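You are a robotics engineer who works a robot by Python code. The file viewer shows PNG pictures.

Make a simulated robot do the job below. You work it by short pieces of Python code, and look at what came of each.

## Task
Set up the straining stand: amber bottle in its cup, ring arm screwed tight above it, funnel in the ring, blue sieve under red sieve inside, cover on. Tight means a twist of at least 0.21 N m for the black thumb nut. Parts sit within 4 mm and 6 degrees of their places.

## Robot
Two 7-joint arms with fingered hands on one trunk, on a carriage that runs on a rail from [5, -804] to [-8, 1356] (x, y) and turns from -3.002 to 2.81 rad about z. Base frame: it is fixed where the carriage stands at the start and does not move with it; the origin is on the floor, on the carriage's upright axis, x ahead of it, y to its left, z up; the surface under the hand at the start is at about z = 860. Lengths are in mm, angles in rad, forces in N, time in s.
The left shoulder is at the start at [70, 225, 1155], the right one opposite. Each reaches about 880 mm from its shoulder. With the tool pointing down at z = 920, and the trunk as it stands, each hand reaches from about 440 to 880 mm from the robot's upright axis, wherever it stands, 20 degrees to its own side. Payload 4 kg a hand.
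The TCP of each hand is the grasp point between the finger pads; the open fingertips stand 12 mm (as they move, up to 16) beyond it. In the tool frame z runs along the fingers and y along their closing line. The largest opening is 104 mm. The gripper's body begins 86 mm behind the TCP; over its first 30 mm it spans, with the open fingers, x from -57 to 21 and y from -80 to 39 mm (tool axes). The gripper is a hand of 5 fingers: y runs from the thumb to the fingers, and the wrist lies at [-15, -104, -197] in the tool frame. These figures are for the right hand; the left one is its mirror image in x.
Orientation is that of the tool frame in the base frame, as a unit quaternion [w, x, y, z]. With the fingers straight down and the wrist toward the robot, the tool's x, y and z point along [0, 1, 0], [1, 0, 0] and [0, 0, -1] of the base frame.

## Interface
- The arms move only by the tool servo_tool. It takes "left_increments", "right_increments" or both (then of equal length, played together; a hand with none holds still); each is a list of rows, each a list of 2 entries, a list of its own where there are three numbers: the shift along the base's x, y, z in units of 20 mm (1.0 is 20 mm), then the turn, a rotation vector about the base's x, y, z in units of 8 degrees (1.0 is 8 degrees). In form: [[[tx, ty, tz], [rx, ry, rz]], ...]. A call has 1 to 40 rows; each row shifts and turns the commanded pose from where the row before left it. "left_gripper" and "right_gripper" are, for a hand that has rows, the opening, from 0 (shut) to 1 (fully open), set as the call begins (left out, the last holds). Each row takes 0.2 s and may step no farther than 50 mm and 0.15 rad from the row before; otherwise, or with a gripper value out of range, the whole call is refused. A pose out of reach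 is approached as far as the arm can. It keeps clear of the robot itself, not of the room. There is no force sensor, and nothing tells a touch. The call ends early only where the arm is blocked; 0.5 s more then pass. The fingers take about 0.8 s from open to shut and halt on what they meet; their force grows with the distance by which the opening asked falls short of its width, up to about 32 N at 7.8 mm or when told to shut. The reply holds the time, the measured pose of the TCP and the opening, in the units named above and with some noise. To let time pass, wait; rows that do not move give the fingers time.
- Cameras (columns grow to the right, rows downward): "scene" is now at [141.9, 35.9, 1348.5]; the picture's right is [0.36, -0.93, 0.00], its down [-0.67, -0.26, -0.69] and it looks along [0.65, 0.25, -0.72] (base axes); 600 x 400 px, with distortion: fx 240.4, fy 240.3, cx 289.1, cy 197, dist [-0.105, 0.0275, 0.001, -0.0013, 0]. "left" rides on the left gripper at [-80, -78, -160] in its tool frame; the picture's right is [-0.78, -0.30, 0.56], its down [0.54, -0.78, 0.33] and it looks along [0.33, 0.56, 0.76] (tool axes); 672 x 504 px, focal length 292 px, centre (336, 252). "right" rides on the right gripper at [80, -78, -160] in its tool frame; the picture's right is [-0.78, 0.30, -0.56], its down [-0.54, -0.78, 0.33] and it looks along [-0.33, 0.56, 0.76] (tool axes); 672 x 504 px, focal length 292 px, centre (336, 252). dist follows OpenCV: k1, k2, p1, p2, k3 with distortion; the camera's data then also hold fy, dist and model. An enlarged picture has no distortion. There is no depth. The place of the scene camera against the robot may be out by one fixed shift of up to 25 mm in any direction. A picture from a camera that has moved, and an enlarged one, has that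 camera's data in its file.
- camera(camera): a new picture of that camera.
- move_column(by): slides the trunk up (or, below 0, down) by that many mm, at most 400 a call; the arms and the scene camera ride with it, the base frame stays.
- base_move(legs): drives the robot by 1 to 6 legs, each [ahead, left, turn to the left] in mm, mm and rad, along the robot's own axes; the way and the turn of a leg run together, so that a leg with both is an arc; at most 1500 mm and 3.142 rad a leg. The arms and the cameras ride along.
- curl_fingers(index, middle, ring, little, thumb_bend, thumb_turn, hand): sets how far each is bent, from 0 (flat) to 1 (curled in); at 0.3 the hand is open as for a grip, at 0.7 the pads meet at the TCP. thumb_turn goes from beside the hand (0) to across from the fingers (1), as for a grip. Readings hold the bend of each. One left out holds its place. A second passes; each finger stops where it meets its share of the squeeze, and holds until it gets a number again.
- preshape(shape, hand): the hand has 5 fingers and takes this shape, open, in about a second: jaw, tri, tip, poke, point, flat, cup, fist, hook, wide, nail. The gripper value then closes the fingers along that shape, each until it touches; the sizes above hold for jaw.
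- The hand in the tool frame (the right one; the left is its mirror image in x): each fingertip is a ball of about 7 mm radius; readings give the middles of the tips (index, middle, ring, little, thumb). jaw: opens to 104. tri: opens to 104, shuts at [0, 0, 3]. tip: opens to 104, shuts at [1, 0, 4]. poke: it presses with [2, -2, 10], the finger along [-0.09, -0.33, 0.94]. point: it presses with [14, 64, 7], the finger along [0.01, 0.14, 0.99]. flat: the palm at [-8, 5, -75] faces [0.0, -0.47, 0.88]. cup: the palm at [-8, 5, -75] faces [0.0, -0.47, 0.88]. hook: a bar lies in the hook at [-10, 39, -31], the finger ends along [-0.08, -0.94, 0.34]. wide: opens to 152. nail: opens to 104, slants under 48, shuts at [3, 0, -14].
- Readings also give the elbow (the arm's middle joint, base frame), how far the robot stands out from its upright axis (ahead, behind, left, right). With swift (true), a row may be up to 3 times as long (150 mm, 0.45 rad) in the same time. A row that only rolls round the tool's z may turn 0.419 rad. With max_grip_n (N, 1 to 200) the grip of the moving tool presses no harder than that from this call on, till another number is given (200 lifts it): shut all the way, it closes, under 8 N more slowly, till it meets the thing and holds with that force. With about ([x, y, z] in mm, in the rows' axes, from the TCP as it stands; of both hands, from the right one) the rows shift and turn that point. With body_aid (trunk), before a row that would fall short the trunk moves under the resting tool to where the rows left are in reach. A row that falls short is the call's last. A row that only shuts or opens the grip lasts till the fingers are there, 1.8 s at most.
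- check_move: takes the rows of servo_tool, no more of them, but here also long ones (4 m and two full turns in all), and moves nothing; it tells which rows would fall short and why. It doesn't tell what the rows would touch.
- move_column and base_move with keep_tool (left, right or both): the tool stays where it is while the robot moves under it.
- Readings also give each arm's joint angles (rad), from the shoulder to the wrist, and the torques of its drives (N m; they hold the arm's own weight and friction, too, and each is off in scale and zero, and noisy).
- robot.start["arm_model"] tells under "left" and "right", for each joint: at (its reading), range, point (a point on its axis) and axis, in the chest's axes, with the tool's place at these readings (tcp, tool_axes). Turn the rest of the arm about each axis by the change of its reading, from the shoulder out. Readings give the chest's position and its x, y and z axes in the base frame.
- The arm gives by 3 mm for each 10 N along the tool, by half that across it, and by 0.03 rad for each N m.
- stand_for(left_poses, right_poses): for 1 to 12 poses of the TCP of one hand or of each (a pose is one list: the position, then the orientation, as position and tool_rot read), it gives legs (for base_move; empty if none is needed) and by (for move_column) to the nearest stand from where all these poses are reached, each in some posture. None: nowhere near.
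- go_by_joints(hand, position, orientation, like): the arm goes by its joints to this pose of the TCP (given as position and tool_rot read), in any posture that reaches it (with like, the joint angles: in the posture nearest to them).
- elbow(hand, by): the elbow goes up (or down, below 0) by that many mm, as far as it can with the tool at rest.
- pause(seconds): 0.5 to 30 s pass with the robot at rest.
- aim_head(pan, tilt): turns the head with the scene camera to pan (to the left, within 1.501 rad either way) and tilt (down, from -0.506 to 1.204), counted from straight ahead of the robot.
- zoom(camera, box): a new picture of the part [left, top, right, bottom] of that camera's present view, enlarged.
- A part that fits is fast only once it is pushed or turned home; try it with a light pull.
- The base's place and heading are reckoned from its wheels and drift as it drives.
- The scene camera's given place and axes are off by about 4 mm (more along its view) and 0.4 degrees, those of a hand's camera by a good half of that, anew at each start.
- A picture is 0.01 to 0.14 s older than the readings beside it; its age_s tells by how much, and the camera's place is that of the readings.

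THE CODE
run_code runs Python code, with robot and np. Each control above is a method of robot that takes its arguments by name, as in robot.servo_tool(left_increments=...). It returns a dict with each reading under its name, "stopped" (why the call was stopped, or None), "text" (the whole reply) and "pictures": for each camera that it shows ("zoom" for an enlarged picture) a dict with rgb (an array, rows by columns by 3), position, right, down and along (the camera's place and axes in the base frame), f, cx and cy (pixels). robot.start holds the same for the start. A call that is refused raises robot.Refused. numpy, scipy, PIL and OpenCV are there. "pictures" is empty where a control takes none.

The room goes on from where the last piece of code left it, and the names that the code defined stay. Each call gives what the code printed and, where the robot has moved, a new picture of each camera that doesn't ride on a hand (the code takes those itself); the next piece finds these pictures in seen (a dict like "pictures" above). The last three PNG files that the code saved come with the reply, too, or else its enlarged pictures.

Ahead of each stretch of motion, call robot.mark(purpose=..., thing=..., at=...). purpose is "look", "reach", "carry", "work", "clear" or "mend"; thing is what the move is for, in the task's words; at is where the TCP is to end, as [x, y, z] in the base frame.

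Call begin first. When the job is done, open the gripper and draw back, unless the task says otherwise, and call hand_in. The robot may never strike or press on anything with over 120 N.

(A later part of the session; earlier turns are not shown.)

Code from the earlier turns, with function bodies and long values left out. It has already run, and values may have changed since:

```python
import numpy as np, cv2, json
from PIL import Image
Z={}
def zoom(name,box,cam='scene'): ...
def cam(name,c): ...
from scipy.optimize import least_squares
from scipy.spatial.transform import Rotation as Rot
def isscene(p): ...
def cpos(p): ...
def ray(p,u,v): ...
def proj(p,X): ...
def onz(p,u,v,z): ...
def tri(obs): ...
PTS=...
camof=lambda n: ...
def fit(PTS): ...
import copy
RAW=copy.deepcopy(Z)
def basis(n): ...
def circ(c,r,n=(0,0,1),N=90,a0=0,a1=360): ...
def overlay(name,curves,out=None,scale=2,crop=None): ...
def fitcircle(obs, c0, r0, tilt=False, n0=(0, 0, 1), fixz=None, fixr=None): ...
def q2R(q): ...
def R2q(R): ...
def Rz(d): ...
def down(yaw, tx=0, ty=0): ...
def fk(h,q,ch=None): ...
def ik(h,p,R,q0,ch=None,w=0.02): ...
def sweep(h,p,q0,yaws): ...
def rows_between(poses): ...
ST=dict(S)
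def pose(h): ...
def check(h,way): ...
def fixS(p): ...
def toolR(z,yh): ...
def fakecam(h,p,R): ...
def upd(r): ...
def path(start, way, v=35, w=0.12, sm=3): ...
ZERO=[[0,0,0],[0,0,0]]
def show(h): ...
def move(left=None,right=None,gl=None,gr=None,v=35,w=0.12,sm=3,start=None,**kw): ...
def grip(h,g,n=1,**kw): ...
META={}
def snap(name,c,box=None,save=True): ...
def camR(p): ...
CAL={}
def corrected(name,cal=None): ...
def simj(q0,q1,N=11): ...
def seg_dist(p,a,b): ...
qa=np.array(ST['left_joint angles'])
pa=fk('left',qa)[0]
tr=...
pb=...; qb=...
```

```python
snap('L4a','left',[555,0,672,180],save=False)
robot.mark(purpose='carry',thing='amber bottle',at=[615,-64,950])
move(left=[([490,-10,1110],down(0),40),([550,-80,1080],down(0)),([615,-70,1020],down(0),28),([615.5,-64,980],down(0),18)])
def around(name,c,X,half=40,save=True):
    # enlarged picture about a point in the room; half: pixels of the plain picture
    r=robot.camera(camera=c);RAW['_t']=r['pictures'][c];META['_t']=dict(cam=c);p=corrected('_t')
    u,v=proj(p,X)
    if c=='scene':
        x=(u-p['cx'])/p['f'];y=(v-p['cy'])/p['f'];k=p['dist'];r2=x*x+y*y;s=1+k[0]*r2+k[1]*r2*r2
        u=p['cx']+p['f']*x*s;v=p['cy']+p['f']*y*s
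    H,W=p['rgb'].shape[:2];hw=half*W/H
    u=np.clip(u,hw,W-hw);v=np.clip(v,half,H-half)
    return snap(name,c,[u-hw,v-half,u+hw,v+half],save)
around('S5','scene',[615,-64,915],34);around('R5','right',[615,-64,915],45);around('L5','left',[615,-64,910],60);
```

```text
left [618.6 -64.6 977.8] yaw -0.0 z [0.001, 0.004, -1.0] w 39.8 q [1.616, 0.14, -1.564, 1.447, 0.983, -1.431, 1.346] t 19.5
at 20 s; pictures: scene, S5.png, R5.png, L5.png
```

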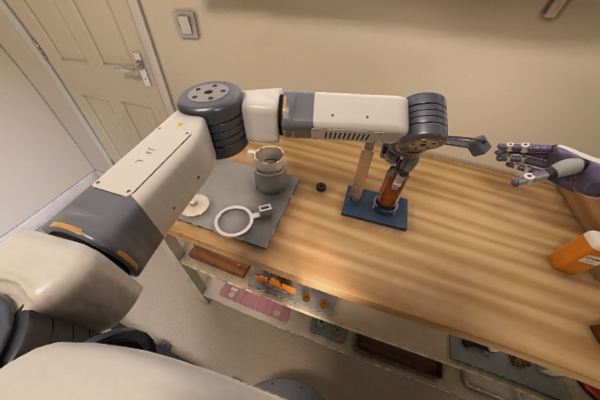

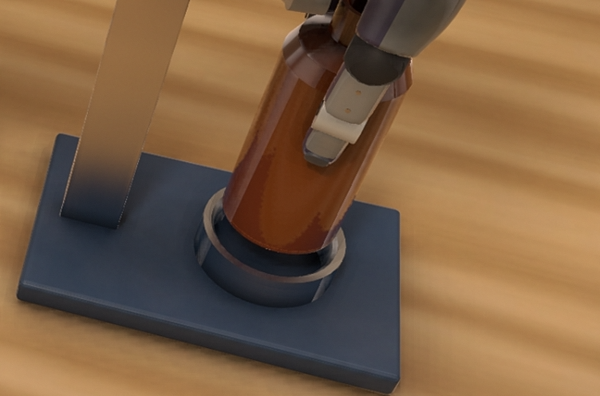

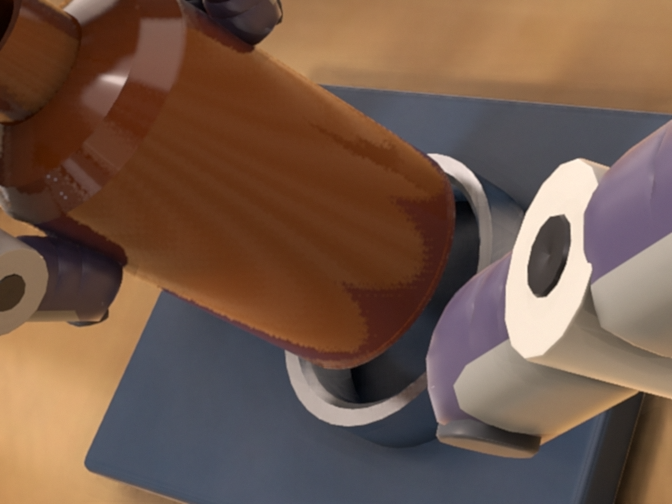

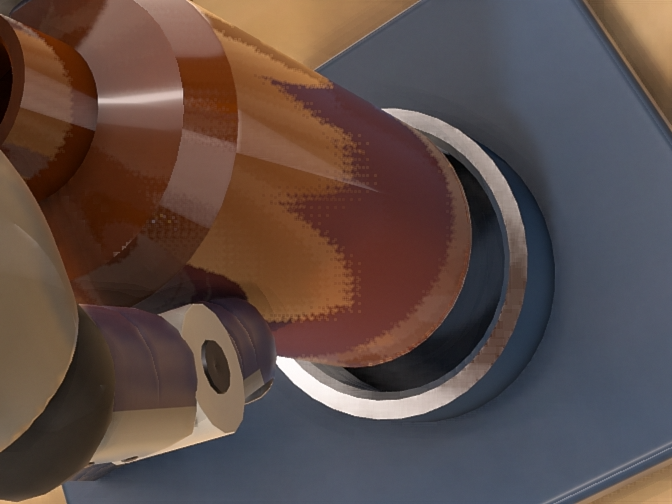

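```python
cupobs={'S5':[(203,222),(215,195),(225,262),(290,284),(330,272),(346,240)],'R5':[(286,360),(310,413),(350,427),(395,412),(440,154),(477,182),(493,240)],'L5':[(392,108),(460,130),(512,190),(527,260),(500,360),(440,408),(380,419),(310,395)]}
botobs={'S5':[(224,212),(240,235),(270,251),(300,253),(322,246)],'R5':[(440,168),(455,215),(440,275),(400,335),(350,365),(315,362)],'L5':[(440,152),(462,195),(471,240),(455,300),(420,345),(380,366)]}
for k in cupobs:
    print(k);a=fitcircle({k:cupobs[k]},[615,-64,892.4],32,fixz=892.4,fixr=32)
    b=fitcircle({k:botobs[k]},[615,-64,902],25,fixz=902,fixr=24.8)
a=fitcircle(cupobs,[615,-64,892.4],32);b=fitcircle(botobs,[615,-64,902],25)
r=upd(robot.check_move(left_increments=[ZERO]));print(r['text'])
```

```text
S5
c [614.3  -63.63 892.4 ] r 32.00 n [0. 0. 1.] tilt 0.0 rms 0.72
c [616.61 -62.43 902.  ] r 24.80 n [0. 0. 1.] tilt 0.0 rms 0.29
R5
c [615.05 -59.84 892.4 ] r 32.00 n [0. 0. 1.] tilt 0.0 rms 0.41
c [618.77 -61.16 902.  ] r 24.80 n [0. 0. 1.] tilt 0.0 rms 0.57
L5
c [616.23 -65.01 892.4 ] r 32.00 n [0. 0. 1.] tilt 0.0 rms 0.24
c [618.66 -65.29 902.  ] r 24.80 n [0. 0. 1.] tilt 0.0 rms 0.32
c [614.93 -63.71 894.24] r 32.22 n [0. 0. 1.] tilt 0.0 rms 1.48
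c [618.12 -62.73 902.34] r 25.50 n [0. 0. 1.] tilt 0.0 rms 1.34
every row is in reach
left fingertips at the last pose, as now bent (base frame): [[644.0, -73.0, 975.0], [643.0, -56.0, 975.0], [611.0, -40.0, 1044.0], [610.0, -28.0, 1049.0], [585.0, -64.0, 976.0]]
at 20 s; pictures: scene
```

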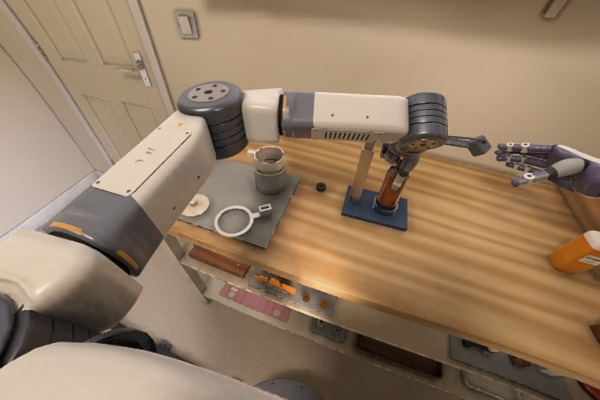

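```python
def rel(h,steps,**kw):
    # steps: (dp, rotvec in degrees, rows)
    rows=[]
    for s in steps:
        dp,dr,n=s
        rows+=[[[float(x) for x in np.array(dp)/20/n],[float(x) for x in np.array(dr)/8/n]]]*n
    r=upd(robot.servo_tool(**{h+'_increments':rows},**kw));show(h);print('tq',ST[h+'_joint torques']);return r
O3=[0,0,0]
def cmd(h='left'):
    # the commanded TCP place, from the fingertips that check_move foretells
    r=robot.check_move(**{h+'_increments':[ZERO]});k=[k for k in r if 'fingertips' in k][0]
    return (np.array(r[k])-np.array(ST[h+'_fingertips'])@pose(h)[1].T).mean(0)
print('tq',ST['left_joint torques'])
rel('left',[([-3,0,-4],O3,1),([0,0,-18],O3,2),([0,0,-7],O3,2)])
print(cmd())
around('S6','scene',[615,-64,915],34);around('R6','right',[615,-64,915],45);around('L6','left',[615,-64,900],60);
```

```text
tq [19.72, -1.18, 6.57, 1.32, -0.97, 0.18, 0.32]
left [613.7 -64.  952.7] yaw 0.1 z [0.007, 0.004, -1.0] w 39.8 q [1.574, 0.145, -1.585, 1.466, 0.937, -1.414, 1.377] t 20.8
tq [15.79, -1.07, 4.62, 2.09, -0.27, 0.04, 0.23]
[612.95 -65.   949.87]
at 21 s; pictures: scene, S6.png, R6.png, L6.png
```

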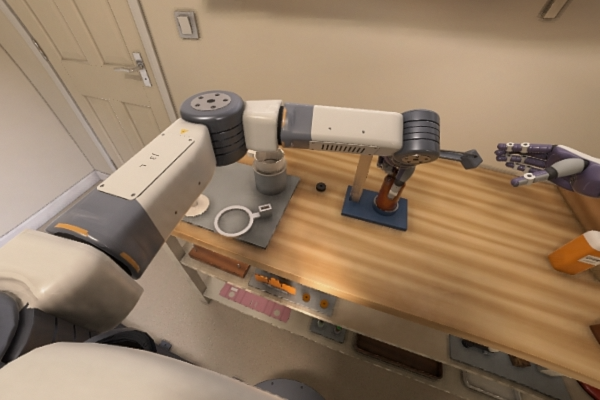

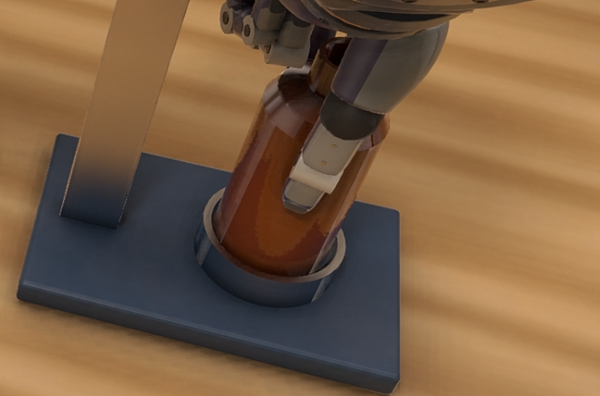

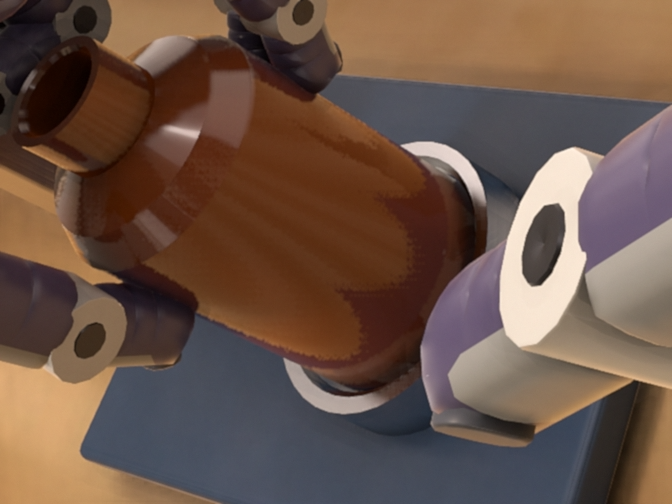

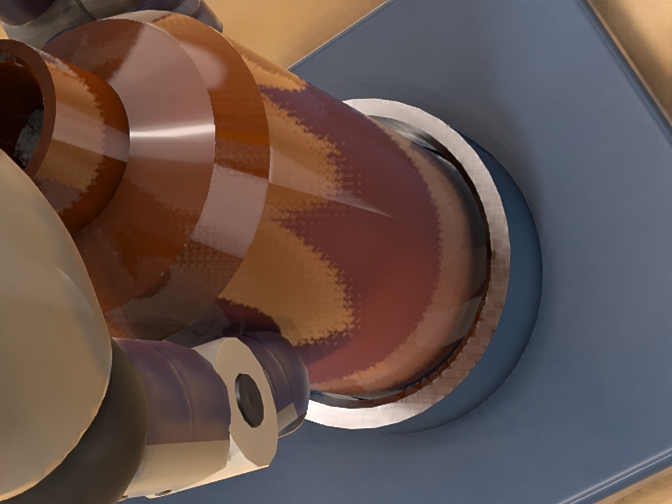

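```python
cupobs={'S6':[(203,222),(215,195),(225,262),(290,284),(330,272),(346,240)],'R6':[(285,360),(310,403),(345,414),(385,402),(430,143),(470,170),(486,220)],'L6':[(372,98),(440,120),(490,175),(510,255),(485,350),(420,413),(360,429),(315,423)]}
shobs={'R6':[(250,70),(251,110),(230,175),(190,232),(150,262),(115,270)],'L6':[(225,45),(258,100),(270,180),(255,250),(215,310)]}
for k in shobs:
    print(k);a=fitcircle({k:cupobs[k]},[615,-64,892.4],32,fixz=892.4,fixr=32)
    b=fitcircle({k:shobs[k]},[615,-64,967],25,fixz=967.5,fixr=25)
b=fitcircle({'R6':[(12,130),(30,142),(75,118),(103,60),(85,37),(35,65)]},[615,-64,997],12,fixz=997.5,fixr=12)
b=fitcircle({'L6':[(10,40),(42,62),(56,120),(38,178)]},[615,-64,997],12,fixz=997.5,fixr=12)
```

```text
R6
c [616.56 -58.   892.4 ] r 32.00 n [0. 0. 1.] tilt 0.0 rms 0.25
c [616.62 -57.71 967.5 ] r 25.00 n [0. 0. 1.] tilt 0.0 rms 0.24
L6
c [615.89 -63.1  892.4 ] r 32.00 n [0. 0. 1.] tilt 0.0 rms 0.14
c [614.34 -63.02 967.5 ] r 25.00 n [0. 0. 1.] tilt 0.0 rms 0.25
c [618.13 -54.03 997.5 ] r 12.00 n [0. 0. 1.] tilt 0.0 rms 0.79
c [615.34 -62.69 997.5 ] r 12.00 n [0. 0. 1.] tilt 0.0 rms 0.18
at 21 s; pictures: none, as the robot has not moved
```

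```python
def intool(name,u,v,xt,h='L'):
    p,R=META[name][h];o,d=ray(name,u,v);o=R.T@(o-p);d=R.T@d;return (o+d*(xt-o[0])/d[0]).round(1)
for lab,u,v,x in [('flange top',190,205,15),('flange bot',185,325,15),('ring bot',150,335,15),('body bot',80,352,15),('body top',80,204,15),('heel',235,308,15),('heel2',280,280,15),('thumb base',325,325,0),('thumb mcp',370,348,0),('thumb ip',445,374,0),('knuckle',425,157,0),('idx pip',535,190,-8),('idx dip',575,222,-8),('idx tip',578,258,-8),('ring pip',495,230,25)]:
    print(lab,intool('R2a',u,v,x))
print()
for lab,u,v,x in [('thumb tip',357,384,0),('idx tip',520,202,-8),('idx dip',494,186,-15),('idx pip',438,164,-15),('thumb ip',310,363,-8),('thumb mcp',243,310,0),('ring pip',387,205,18),('ring pip low',404,207,18),('ring dip',337,246,18),('ring dip low',352,255,18)]:
    print(lab,intool('R1a',u,v,x))
```

```text
flange top [  15.   -22.7 -146.2]
flange bot [  15.   -67.2 -114.4]
ring bot [  15.   -76.3 -122.2]
body bot [  15.   -92.6 -138. ]
body top [  15.   -41.5 -177.4]
heel [  15.   -52.7 -103.5]
heel2 [ 15.  -34.2 -96.9]
thumb base [  0.  -44.6 -72.3]
thumb mcp [  0.  -45.3 -49.8]
thumb ip [  0.  -41.4 -14. ]
knuckle [  0.   42.2 -86.8]
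idx pip [ -8.   53.5 -37.1]
idx dip [ -8.   49.8 -10.5]
idx tip [-8.  34.8  2.2]
ring pip [ 25.   32.9 -31.1]

thumb tip [  0.  -46.7   0.8]
idx tip [-8.  56.5  1. ]
idx dip [-15.   55.3 -14.3]
idx pip [-15.   51.1 -39.3]
thumb ip [ -8.  -47.7 -21.5]
thumb mcp [  0.  -39.2 -54.5]
ring pip [ 18.   30.  -38.1]
ring pip low [ 18.   32.9 -32. ]
ring dip [ 18.    3.6 -41.8]
ring dip low [ 18.    3.2 -34.4]
at 21 s; pictures: none, as the robot has not moved
```

```python
robot.mark(purpose='clear',thing='amber bottle',at=[612,-66,1030])
grip('left',0.68)
def go(way,h='left',**kw):
    # starts from the commanded pose
    return move(**{h:way},start=(cmd(h),pose(h)[1]),**kw)
go([([613,-66,1030],down(0),28)],sm=2)
robot.mark(purpose='reach',thing='ring arm',at=[484.5,221.5,885])
go([([510,-50,1075],down(-10)),([480,130,1020],down(-100)),([484.5,221.5,960],down(-141.5)),([484.5,221.5,925],down(-141.5),20)],gl=0.45,w=0.14)
snap('L7','left');around('L7a','left',[470,240,885],85);around('S7','scene',[470,240,900],34);
```

```text
left [613.9 -64.5 950.7] yaw 0.1 z [0.004, 0.004, -1.0] w 71.5 q [1.573, 0.145, -1.587, 1.466, 0.937, -1.412, 1.377] t 22.3
[[-9.3, 42.9, 4.3], [9.2, 42.6, 3.6], [24.9, -5.4, -57.1], [36.7, -7.9, -63.1], [0.2, -44.9, 2.8]] [0.42, 0.43, 0.96, 0.97, 0.43, 0.99]
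left [ 613.5  -65.7 1030.4] yaw 0.2 z [-0.006, -0.0, -1.0] w 71.5 q [1.688, 0.133, -1.51, 1.429, 1.058, -1.489, 1.304] t 23.9
left [484.1 222.  925.1] yaw -141.7 z [-0.005, -0.006, -1.0] w 44.0 q [1.269, 0.796, -1.22, 1.503, 2.004, -1.81, -1.698] t 29.1
at 29 s; pictures: scene, L7.png, L7a.png, S7.png
```

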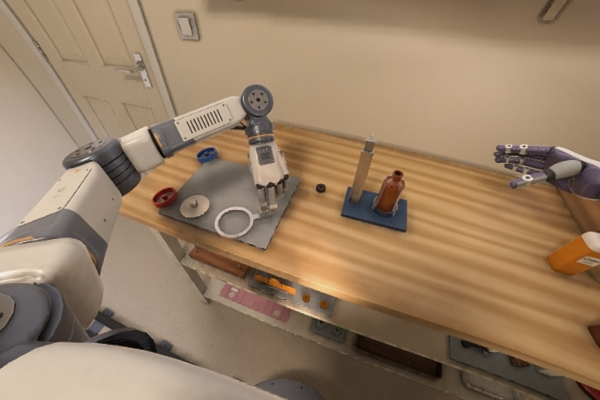

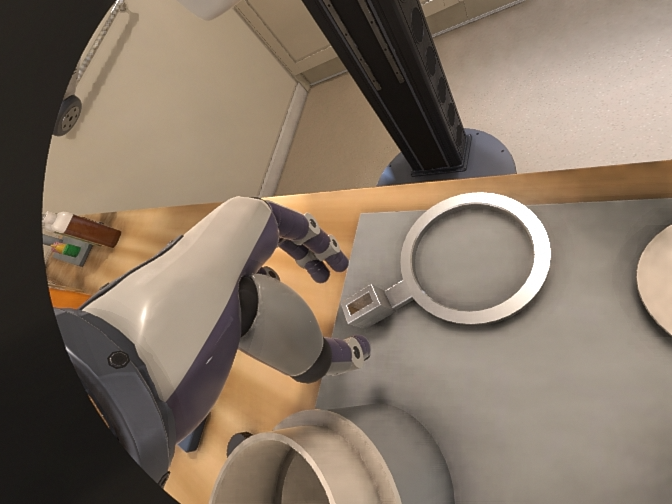

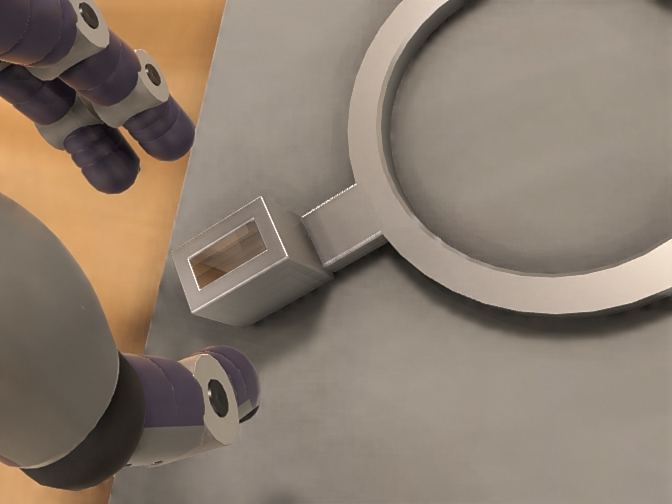

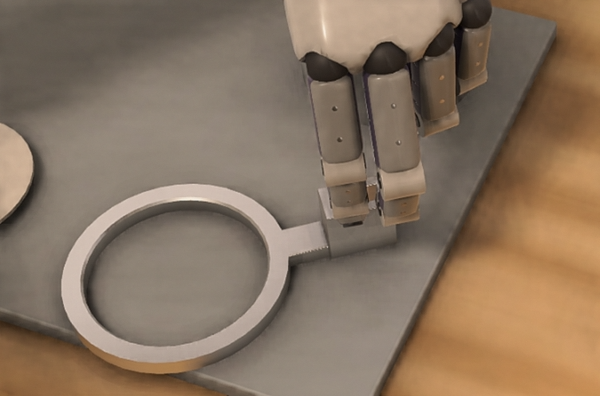

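```python
for n in('L4a','R1b','R1c'): Image.fromarray(Z[n]['rgb']).save(n+'.png')
```

```text
at 29 s; pictures: L4a.png, R1b.png, R1c.png
```

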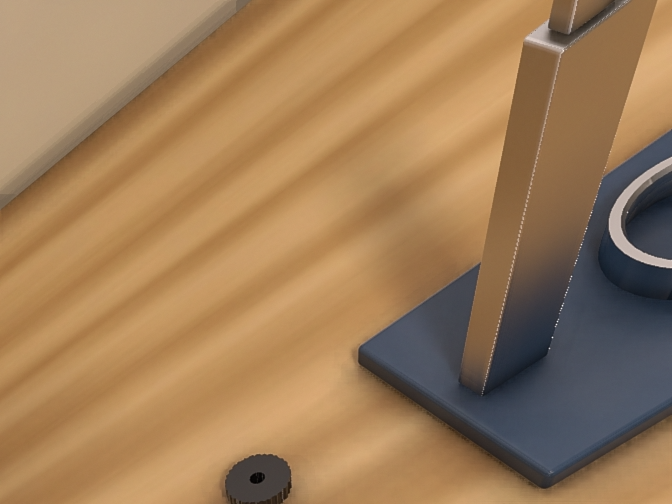

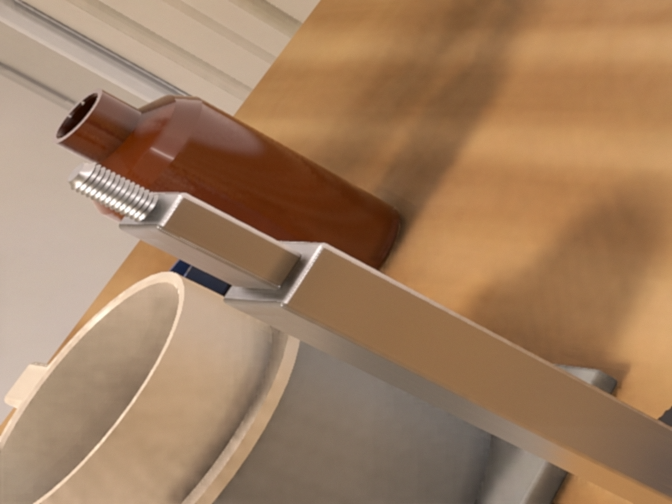

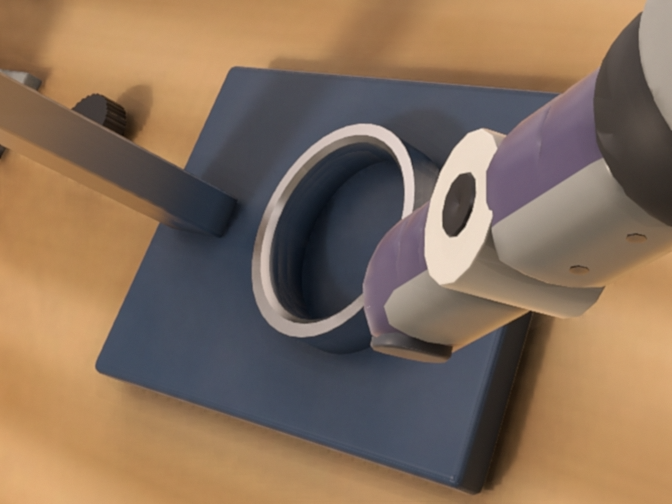

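```python
for n in('R1d','L2b','L3a'): Image.fromarray(Z[n]['rgb']).save(n+'.png')
```

```text
at 29 s; pictures: R1d.png, L2b.png, L3a.png
```

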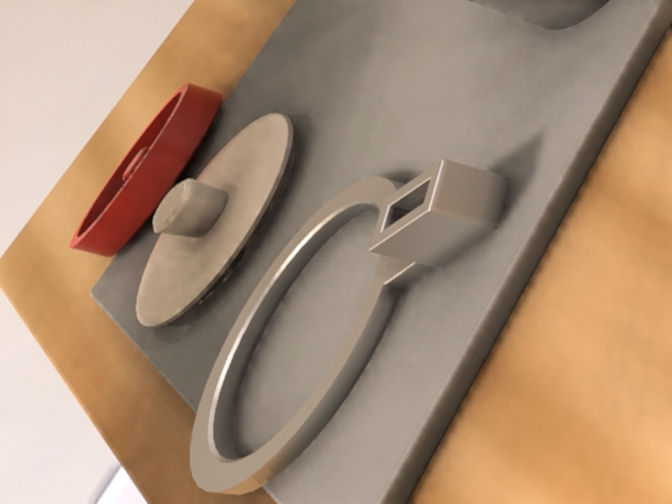

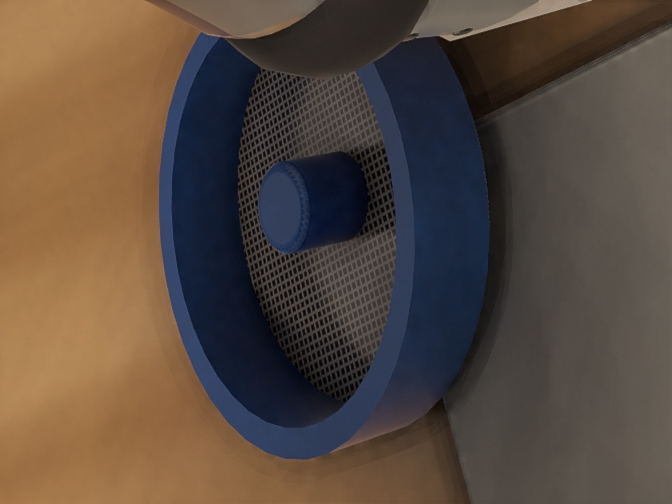

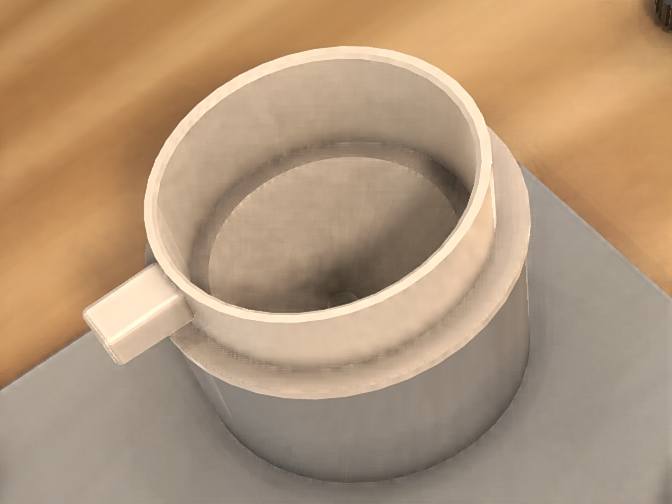

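```python
PTS['nut']+=[('L3d',253,397),('L4a',257,478)]
PTS['bFL']+=[('L3d',463,131),('L4a',360,349),('R1c',232,68)]
PTS['bNL']+=[('L4a',551,472),('R1c',97,366)]
PTS['bNR']+=[('R1c',459,484)]
PTS['shNL']+=[('L4a',562,51),('R1b',226,298)]
PTS['shNR']+=[('R1b',283,303)]
PTS['shFR']=[('R1b',323,244),('g',346,179)]
PTS['shFL']=[('L4a',526,39),('Ra',301,89)]
PTS['tNL']+=[('R1b',120,223)];PTS['tNR']+=[('R1b',162,229)]
PTS['tFR']=[('R1b',184,194),('Ra',419,127)]
PTS['stud']+=[('R1b',78,178)]
PTS['postNL']+=[('L4a',483,395)];PTS['postNR']+=[('L4a',550,353),('R1c',221,236)]
PTS['blkA']+=[('L3b',404,24),('L7a',192,312),('R1d',444,160)]
PTS['blkB']+=[('L3b',474,39),('L7a',172,251),('R1d',431,209)]
PTS['blkC']+=[('L3b',440,124),('L7a',262,197),('R1d',370,250)]
PTS['blkD']+=[('L3b',370,105),('L7a',288,256)]
PTS['cover']+=[('L3c',442,196)];PTS['red']+=[('L3c',154,337)];PTS['blue']+=[('L2b',280,206)]
PTS['bottle']+=[('L1a',214.5,216.5),('R1b',77,117)]
PTS['matNL']+=[('L3c',283,492),('R1d',90,292)]
for k in('ringc','funnel','slot','cup'): PTS.pop(k,None)
stations={}
def station(n):
    p=RAW[n];return (META[n]['cam'],)+tuple(np.round(p['position']/4).astype(int)) if META[n]['cam']!='scene' else ('scene',)
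def bundle(PTS):
    names=list(PTS);cams=['scene','left','right']
    sts=sorted({station(pn) for n in names for pn,_,_ in PTS[n]})
    X0=np.array([tri(PTS[n])[0] for n in names]);ns=len(sts)
    def res(x):
        c=x[:18].reshape(3,6);e=x[18:18+6*ns].reshape(ns,6);X=x[18+6*ns:].reshape(-1,3);r=[]
        for i,k in enumerate(cams): r+=list(c[i,:3]/(15 if i==0 else 2))+list(c[i,3:]/np.radians(0.3 if i==0 else 0.2))
        r+=list((e/np.r_[.4,.4,.4,.001,.001,.001]).ravel())
        cache={}
        for n,Xi in zip(names,X):
            for pn,u,v in PTS[n]:
                if pn not in cache: cache[pn]=corrected(pn,{META[pn]['cam']:c[cams.index(META[pn]['cam'])]+e[sts.index(station(pn))]})
                r+=list((proj(cache[pn],Xi)-[u,v])/1.5)
        return np.array(r)
    sc=np.r_[np.tile([1,1,1,.002,.002,.002],3+ns),np.ones(X0.size)]
    s=least_squares(res,np.r_[np.concatenate([CAL[k] for k in cams]),np.zeros(6*ns),X0.ravel()],loss='soft_l1',x_scale=sc,max_nfev=25)
    c=s.x[:18].reshape(3,6);print(c[:,:3],np.degrees(c[:,3:]));e=s.x[18:18+6*ns].reshape(ns,6)
    for st,ee in zip(sts,e): print(st[0],[int(a)*4 for a in st[1:]],ee[:3],np.degrees(ee[3:]))
    print('res',np.sqrt(np.mean(s.fun[18+6*ns:]**2))*1.5,np.abs(s.fun[18+6*ns:]).max()*1.5)
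    return dict(zip(cams,c)),dict(zip(names,s.x[18+6*ns:].reshape(-1,3)))
for p in RAW.values(): p.pop('_scene',None)
for n in list(RAW):
    if n in META: Z[n]=corrected(n)
CAL2,P2=bundle(PTS)
for k,v in P2.items(): print(k,v)
```

```text
[[  9.67   4.51 -14.76]
 [  1.87   0.58  -8.27]
 [ -0.18   1.19  -0.69]] [[-0.32  0.11  0.09]
 [-0.05 -0.27  0.06]
 [-0.1   0.07 -0.11]]
left [336, 328, 1308] [ 0.21  0.18 -0.22] [-0.01  0.06  0.03]
left [392, 248, 1300] [-0.31 -0.26  0.05] [ 0.02 -0.05 -0.04]
left [412, 316, 1288] [-0.2   0.09  0.17] [-0.01 -0.06  0.02]
left [496, 332, 1084] [ 0.01  0.06 -0.04] [-0.01  0.   -0.  ]
left [600, 340, 1188] [ 0.44 -0.15 -0.01] [ 0.01  0.03 -0.01]
left [604, 340, 1096] [-0.01  0.08 -0.04] [-0.01 -0.   -0.  ]
right [548, 80, 1352] [-0.06  0.1  -0.12] [-0.01 -0.    0.  ]
right [560, -388, 1204] [ 0.05 -0.05  0.09] [ 0.    0.01 -0.01]
scene [] [ 0.01  0.   -0.01] [-0.01  0.    0.  ]
res 0.8515032474388384 3.7740512138641407
nut [628.77 115.71 877.99]
bNL [554.85  38.25 876.03]
bFL [661.48  42.56 875.6 ]
bNR [ 560.37 -128.61  875.22]
bFR [ 667.27 -124.84  875.73]
stud [ 608.88   16.44 1086.77]
shNL [ 602.27   29.84 1044.61]
shNR [ 603.35    2.81 1045.14]
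tNL [ 605.32   25.94 1071.84]
tNR [ 606.08    6.72 1071.52]
postNL [602.5   29.43 877.6 ]
postNR [602.7    2.51 878.26]
blkA [495.17 214.33 899.38]
blkB [481.53 203.18 899.03]
blkC [463.15 226.59 899.24]
blkD [476.96 237.68 899.86]
cover [434.69 410.2  897.64]
red [430.45 513.72 883.91]
blue [641.88 516.53 882.72]
bottle [676.67 419.5  985.16]
matNL [383.35 497.61 871.52]
shFR [ 615.98    3.26 1045.04]
shFL [ 614.87   30.14 1044.01]
tFR [ 612.89    7.51 1071.64]
at 29 s; pictures: none, as the robot has not moved
```

```python
CAL1=copy.deepcopy(CAL)
def setcal(c):
    global CAL
    CAL=c
    for n in list(RAW):
        if n in META: Z[n]=corrected(n)
def tipcurves(name,h='left',idx=(0,1,4),r=7):
    p,R=pose(h);out=[]
    for i in idx:
        c=p+R@np.array(ST[h+'_fingertips'][i]);out.append(circ(c,r,c-Z[name]['position']))
    return out
print(ST['left_fingertips'])
overlay('L7a',tipcurves('L7a'),'old',scale=1.5)
setcal(CAL2)
overlay('L7a',tipcurves('L7a'),'new',scale=1.5)
overlay('S7',tipcurves('S7'),'newS',scale=1.5)
print(tri([('L0',333,236)]+[('L0',333,236)]*0+[('L1',338,241)])[0] if 0 else '')
print('bottle before/after closing');
b=fitcircle({'L1a':[(594,315),(575,255),(572,390),(520,430),(480,437)]},[681,421,864],24.5,fixz=864,fixr=24.5)
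```

```text
[[-8.4, 30.3, 3.9], [8.9, 29.9, 4.3], [24.9, -7.0, -56.3], [35.2, -9.2, -61.6], [-0.1, -32.1, 3.1]]

bottle before/after closing
c [676.09 420.02 864.  ] r 24.50 n [0. 0. 1.] tilt 0.0 rms 0.25
at 29 s; pictures: old.png, new.png, newS.png
```

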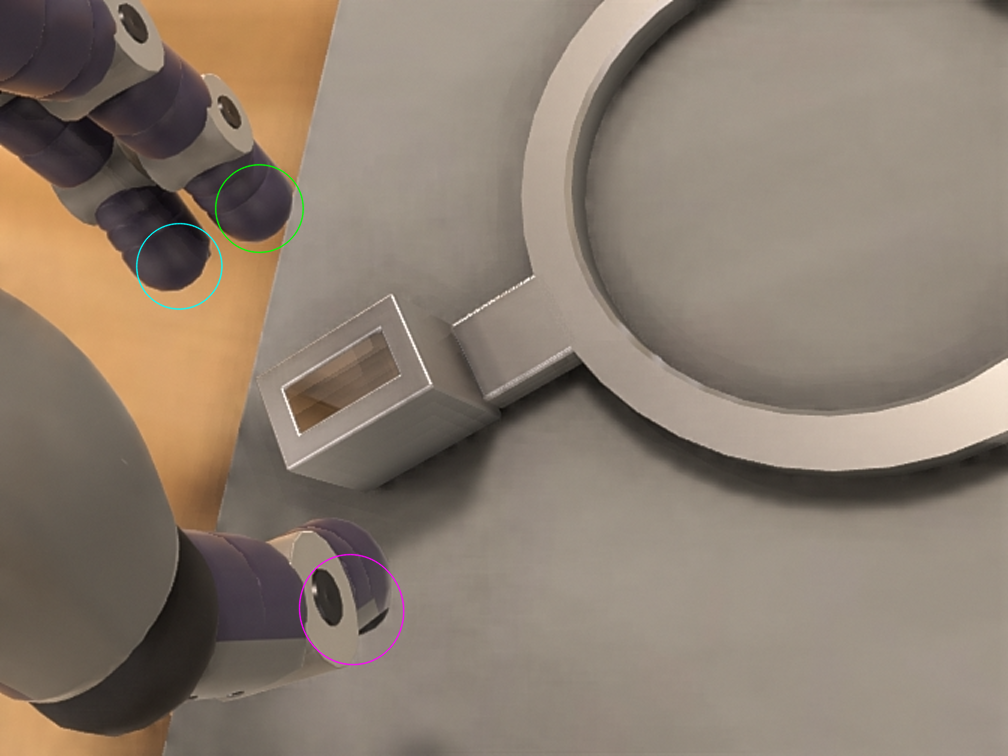

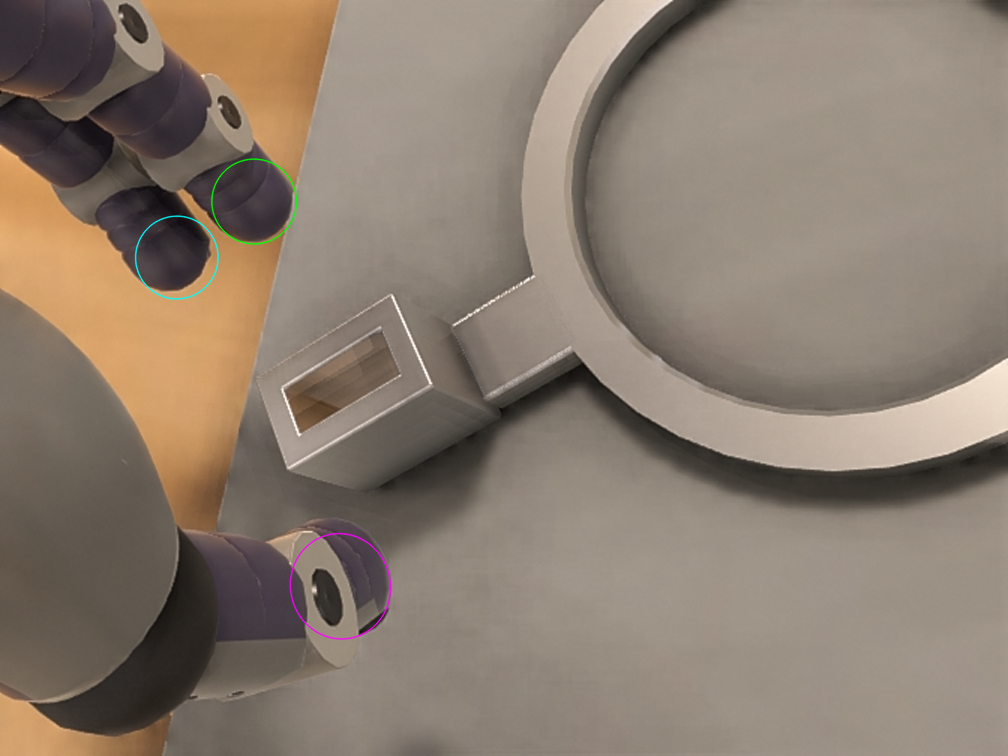

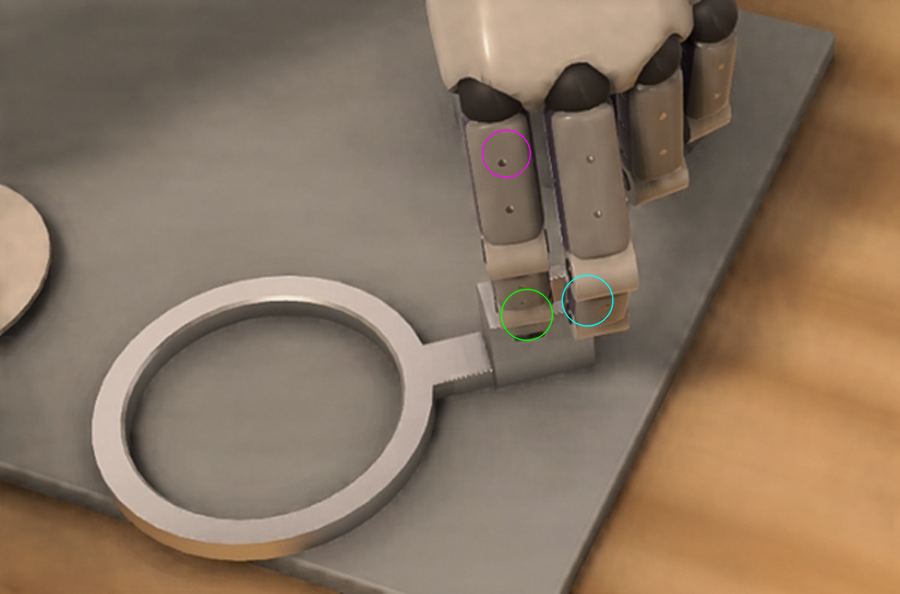

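```python
P=P2
around('S7b','scene',[611,-64,960],40);around('R7b','right',[611,-64,960],56)
robot.mark(purpose='reach',thing='ring arm',at=[478.5,221.3,891])
go([([478.5,221.3,912],down(-142),15),([478.5,221.3,891],down(-142),12)],gl=0.36,sm=1)
grip('left',0,max_grip_n=30)
around('L8a','left',[465,245,885],85);
```

```text
left [480.2 222.6 890.5] yaw -142.0 z [-0.001, 0.003, -1.0] w 37.0 q [1.239, 0.805, -1.269, 1.513, 1.972, -1.751, -1.735] t 30.4
left [480.4 222.5 890.3] yaw -142.0 z [-0.002, 0.005, -1.0] w 12.9 q [1.239, 0.805, -1.269, 1.513, 1.972, -1.751, -1.735] t 32.0
[[-8.3, 13.0, 4.2], [8.1, 12.2, 4.0], [24.8, -7.3, -58.5], [35.3, -8.1, -63.2], [-0.1, -13.9, 3.7]] [0.65, 0.66, 0.97, 0.97, 0.65, 1.0]
at 32 s; pictures: scene, S7b.png, R7b.png, L8a.png
```

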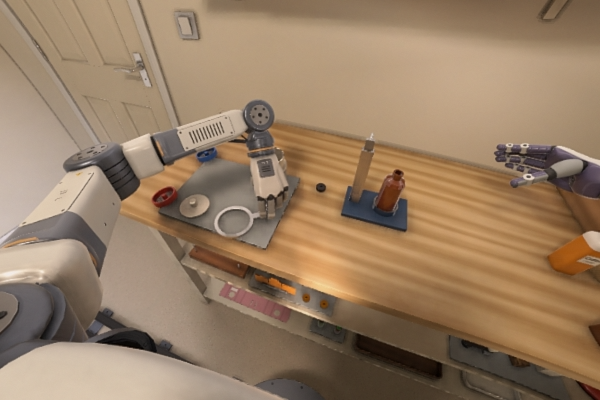

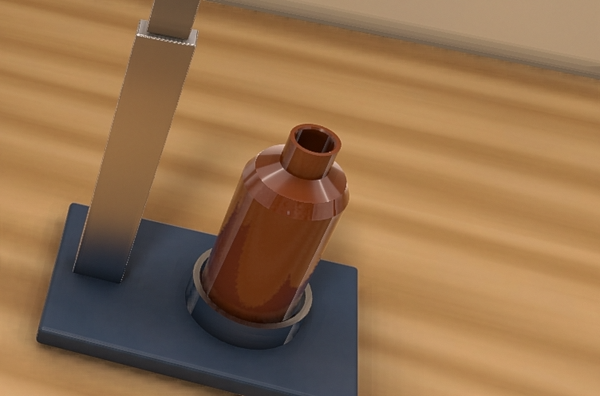

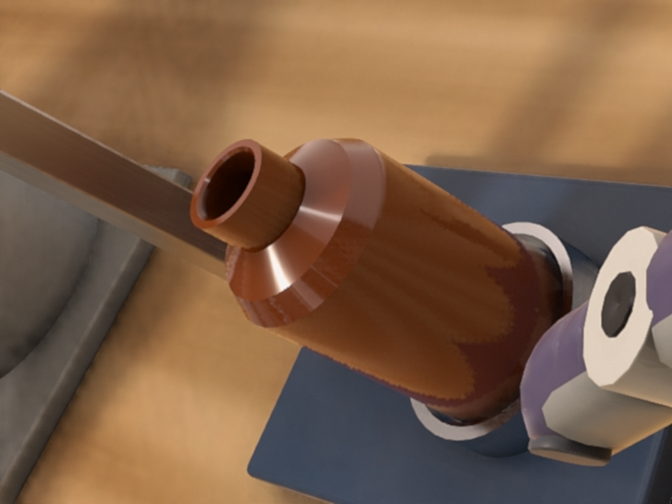

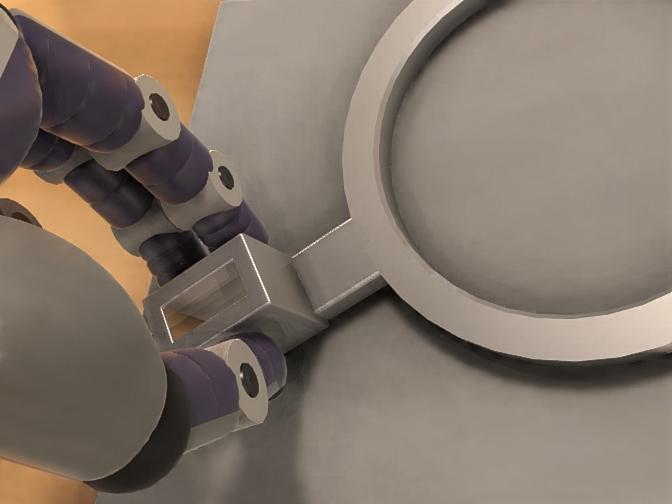

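```python
b=fitcircle({'S7b':[(289,135),(314,124),(341,142),(316,157)],'R7b':[(191,211),(205,229),(245,195),(262,153),(248,139),(208,168)]},[611,-64,997],12)
print('cup');a=fitcircle({'S7b':[(193,274),(205,300),(240,322),(268,329),(300,318),(313,297)],'R7b':[(411,400),(430,430),(455,440),(490,430),(515,223),(550,232),(572,275)]},[611,-64,896],32)
robot.mark(purpose='carry',thing='ring arm',at=[609.5,16.5,1064])
go([([478.5,221.3,925],down(-142),15),([490,170,1020],down(-105)),([560,60,1128],down(-28)),([609,16.5,1128],down(2),25),([609,16.5,1114],down(2),10)],w=0.12)
print(ST['left_fingertips'],cmd())
around('L9','left',[609,0,1085],85);around('S9','scene',[609,-10,1085],34);around('R9','right',[609,0,1085],42);
```

```text
c [ 612.47  -64.   1001.32] r 12.01 n [0. 0. 1.] tilt 0.0 rms 1.01
cup
c [612.73 -64.83 895.77] r 31.94 n [0. 0. 1.] tilt 0.0 rms 0.48
left [ 610.2   16.4 1113.5] yaw 1.8 z [-0.004, 0.004, -1.0] w 10.5 q [1.845, 0.332, -1.471, 1.531, 1.216, -1.555, 1.211] t 38.1
[[-9.4, 15.1, 3.7], [12.6, 11.3, 4.2], [25.6, -4.1, -64.6], [36.5, -4.9, -70.6], [-5.0, -14.1, 2.8]] [ 609.61   16.43 1113.85]
at 38 s; pictures: scene, L9.png, S9.png, R9.png
```

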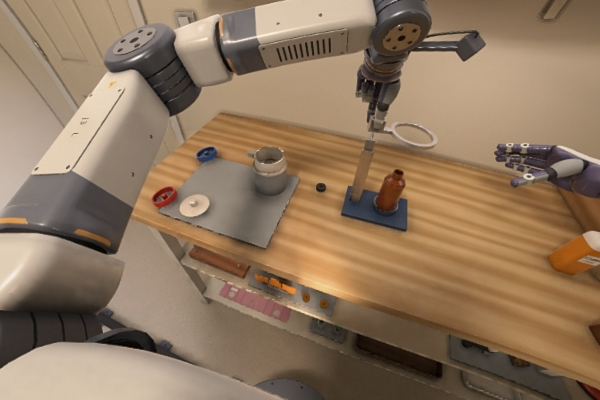

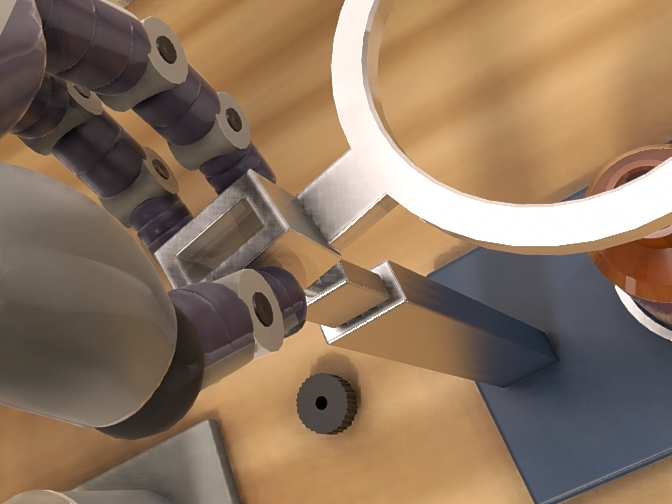

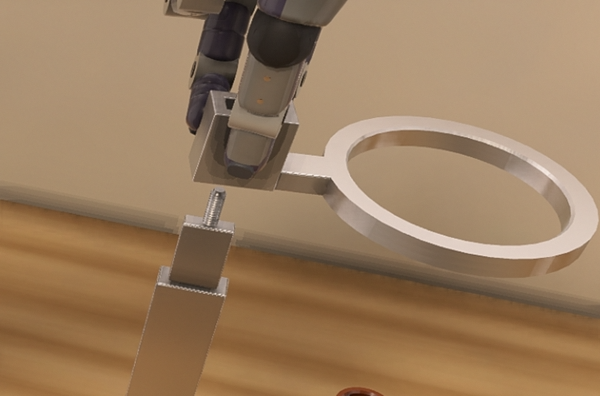

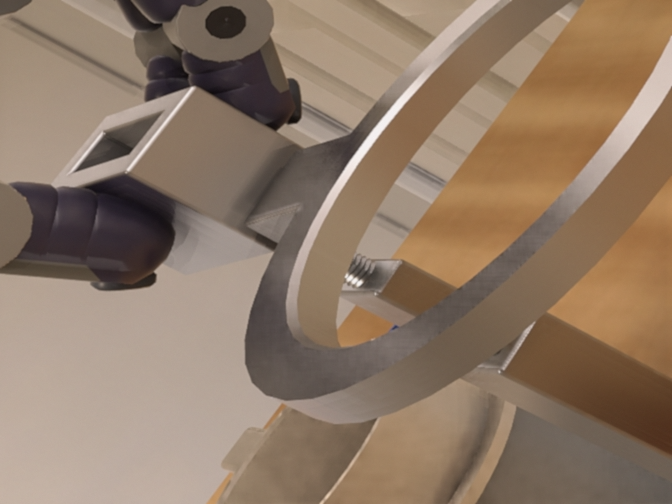

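```python
BL,BW,BH,RC=15.0,8.9,28.0,82.0
# ring arm frame: x toward the ring, y toward the fingers' side, z up, origin in the middle of the block's underside
KP={'At':(-BL,-BW,BH),'Bt':(-BL,BW,BH),'Ct':(BL,BW,BH),'Dt':(BL,-BW,BH),'Ab':(-BL,-BW,0),'Bb':(-BL,BW,0),'Cb':(BL,BW,0),'Db':(BL,-BW,0)}
def boxc(l,w,z0,z1):
    c=[(-l,-w),(-l,w),(l,w),(l,-w),(-l,-w)]
    return [np.array([(x,y,z1) for x,y in c]),np.array([(x,y,z0) for x,y in c])]+[np.array([(x,y,z0),(x,y,z1)]) for x,y in c[:4]]
def armcurves(t,R):
    cs=boxc(BL,BW,0,BH)+[circ([RC,0,8],49.3),circ([RC,0,0],49.3),circ([RC,0,8],41)]
    return [c@R.T+t for c in cs]
def fitpose(kp,circs,t0,Rinit,KP=KP):
    def res(x):
        R=Rot.from_rotvec(x[3:]).as_matrix()@Rinit;t=x[:3];r=[]
        for k,pn,u,v in kp: r+=list(proj(pn,R@np.array(KP[k])+t)-[u,v])
        for c,rad,pn,pts in circs:
            uv=proj(pn,circ(c,rad,N=361)@R.T+t)
            for q in pts:
                d=np.linalg.norm(uv-q,axis=1);i=min(d.argmin(),359);e=uv[i+1]-uv[i];e/=np.linalg.norm(e)
                r.append((q[0]-uv[i,0])*e[1]-(q[1]-uv[i,1])*e[0])
        return np.array(r)
    s=least_squares(res,np.r_[t0,0,0,0],loss='soft_l1',f_scale=2,x_scale=[1,1,1,.02,.02,.02])
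    R=Rot.from_rotvec(s.x[3:]).as_matrix()@Rinit
    print('t',s.x[:3],'heading %.2f'%np.degrees(np.arctan2(R[1,0],R[0,0])),'up',R[:,2].round(3).tolist(),'res',s.fun.round(1))
    return s.x[:3],R
kp=[('Ct','L9',250,170),('Ct','R9',193,87),('Dt','L9',290,226),('Dt','R9',129,172),('Dt','S9',299,124),('Bt','L9',157,252),('Bt','R9',106,117),('Bt','S9',211,91),('At','R9',55,183),('At','S9',214,112),('Db','L9',341,255),('Db','S9',274,190),('Ab','S9',193,181),('Ab','R9',184,274)]
cs=[([RC,0,8],49.3,'S9',[(390,116),(480,128),(560,168),(599,215),(335,133)]),([RC,0,0],49.3,'S9',[(520,277),(440,267),(370,238)]),([RC,0,8],49.3,'L9',[(332,80),(341,15)]),([RC,0,0],49.3,'L9',[(540,253),(450,235)]),([RC,0,8],49.3,'R9',[(245,340),(255,385),(265,268)])]
tA,RA=fitpose(kp,cs,[609,16,1095],Rz(-88))
PK={'tNL':(-9.6,-3.5,27),'tNR':(9.6,-3.5,27),'tFR':(9.6,3.5,27),'tFL':(-9.6,3.5,27),'sNL':(-13.5,-6.3,0),'sNR':(13.5,-6.3,0),'sFR':(13.5,6.3,0),'sFL':(-13.5,6.3,0),'stud':(0,0,42)}
def postcurves(t,R): return [c@R.T+t for c in boxc(9.6,3.5,0,27)+boxc(13.5,6.3,-168,0)+[circ([0,0,42],3)]]
tP,RP=fitpose([('tNL','S9',183,224),('tNR','S9',233,233),('sNL','S9',157,284),('sNR','S9',226,296),('stud','S9',219,192),('tNR','R9',380,291),('tFR','R9',402,261),('sNR','R9',503,370),('sFR','R9',547,313),('sNL','L9',330,343),('sNR','L9',406,300),('sFR','L9',387,262),('tFR','L9',338,261),('tNR','L9',348,278)],[],[609,16.5,1045],Rz(-88),PK)
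for n in('L9','S9','R9'): overlay(n,armcurves(tA,RA)+postcurves(tP,RP),scale=1.6)
```

```text
t [ 609.17   13.32 1094.7 ] heading -76.61 up [0.027, -0.063, 0.998] res [ -5.   -4.4   4.8   1.6  -6.3  -1.7  -0.    1.7   4.3  -2.8  -8.4  -2.2   1.5   1.8   3.3  -3.7 -17.1  18.7   5.6  -1.6  -2.7   1.4   1.6   0.1
   2.4  -1.5   3.    5.5  -0.8  -1.1   1.7   1.5  -0.6   0.5  -0.8  -1.4   4.2   4.5   2.6   2.5  -2.    1.7  -4.8]
t [ 609.16   15.12 1044.64] heading -86.67 up [0.014, 0.033, 0.999] res [ 1.4  0.5  2.  -1.5  3.3  0.9  2.9 -0.9 -0.1 -2.8  0.2  5.8  2.6  2.9  1.8  4.6 -2.6  3.2 -2.1 -0.1 -1.9 -2.3 -1.8 -3.1 -5.8 -4.4 -5.5  1.7]
at 38 s; pictures: ov_L9.png, ov_S9.png, ov_R9.png
```

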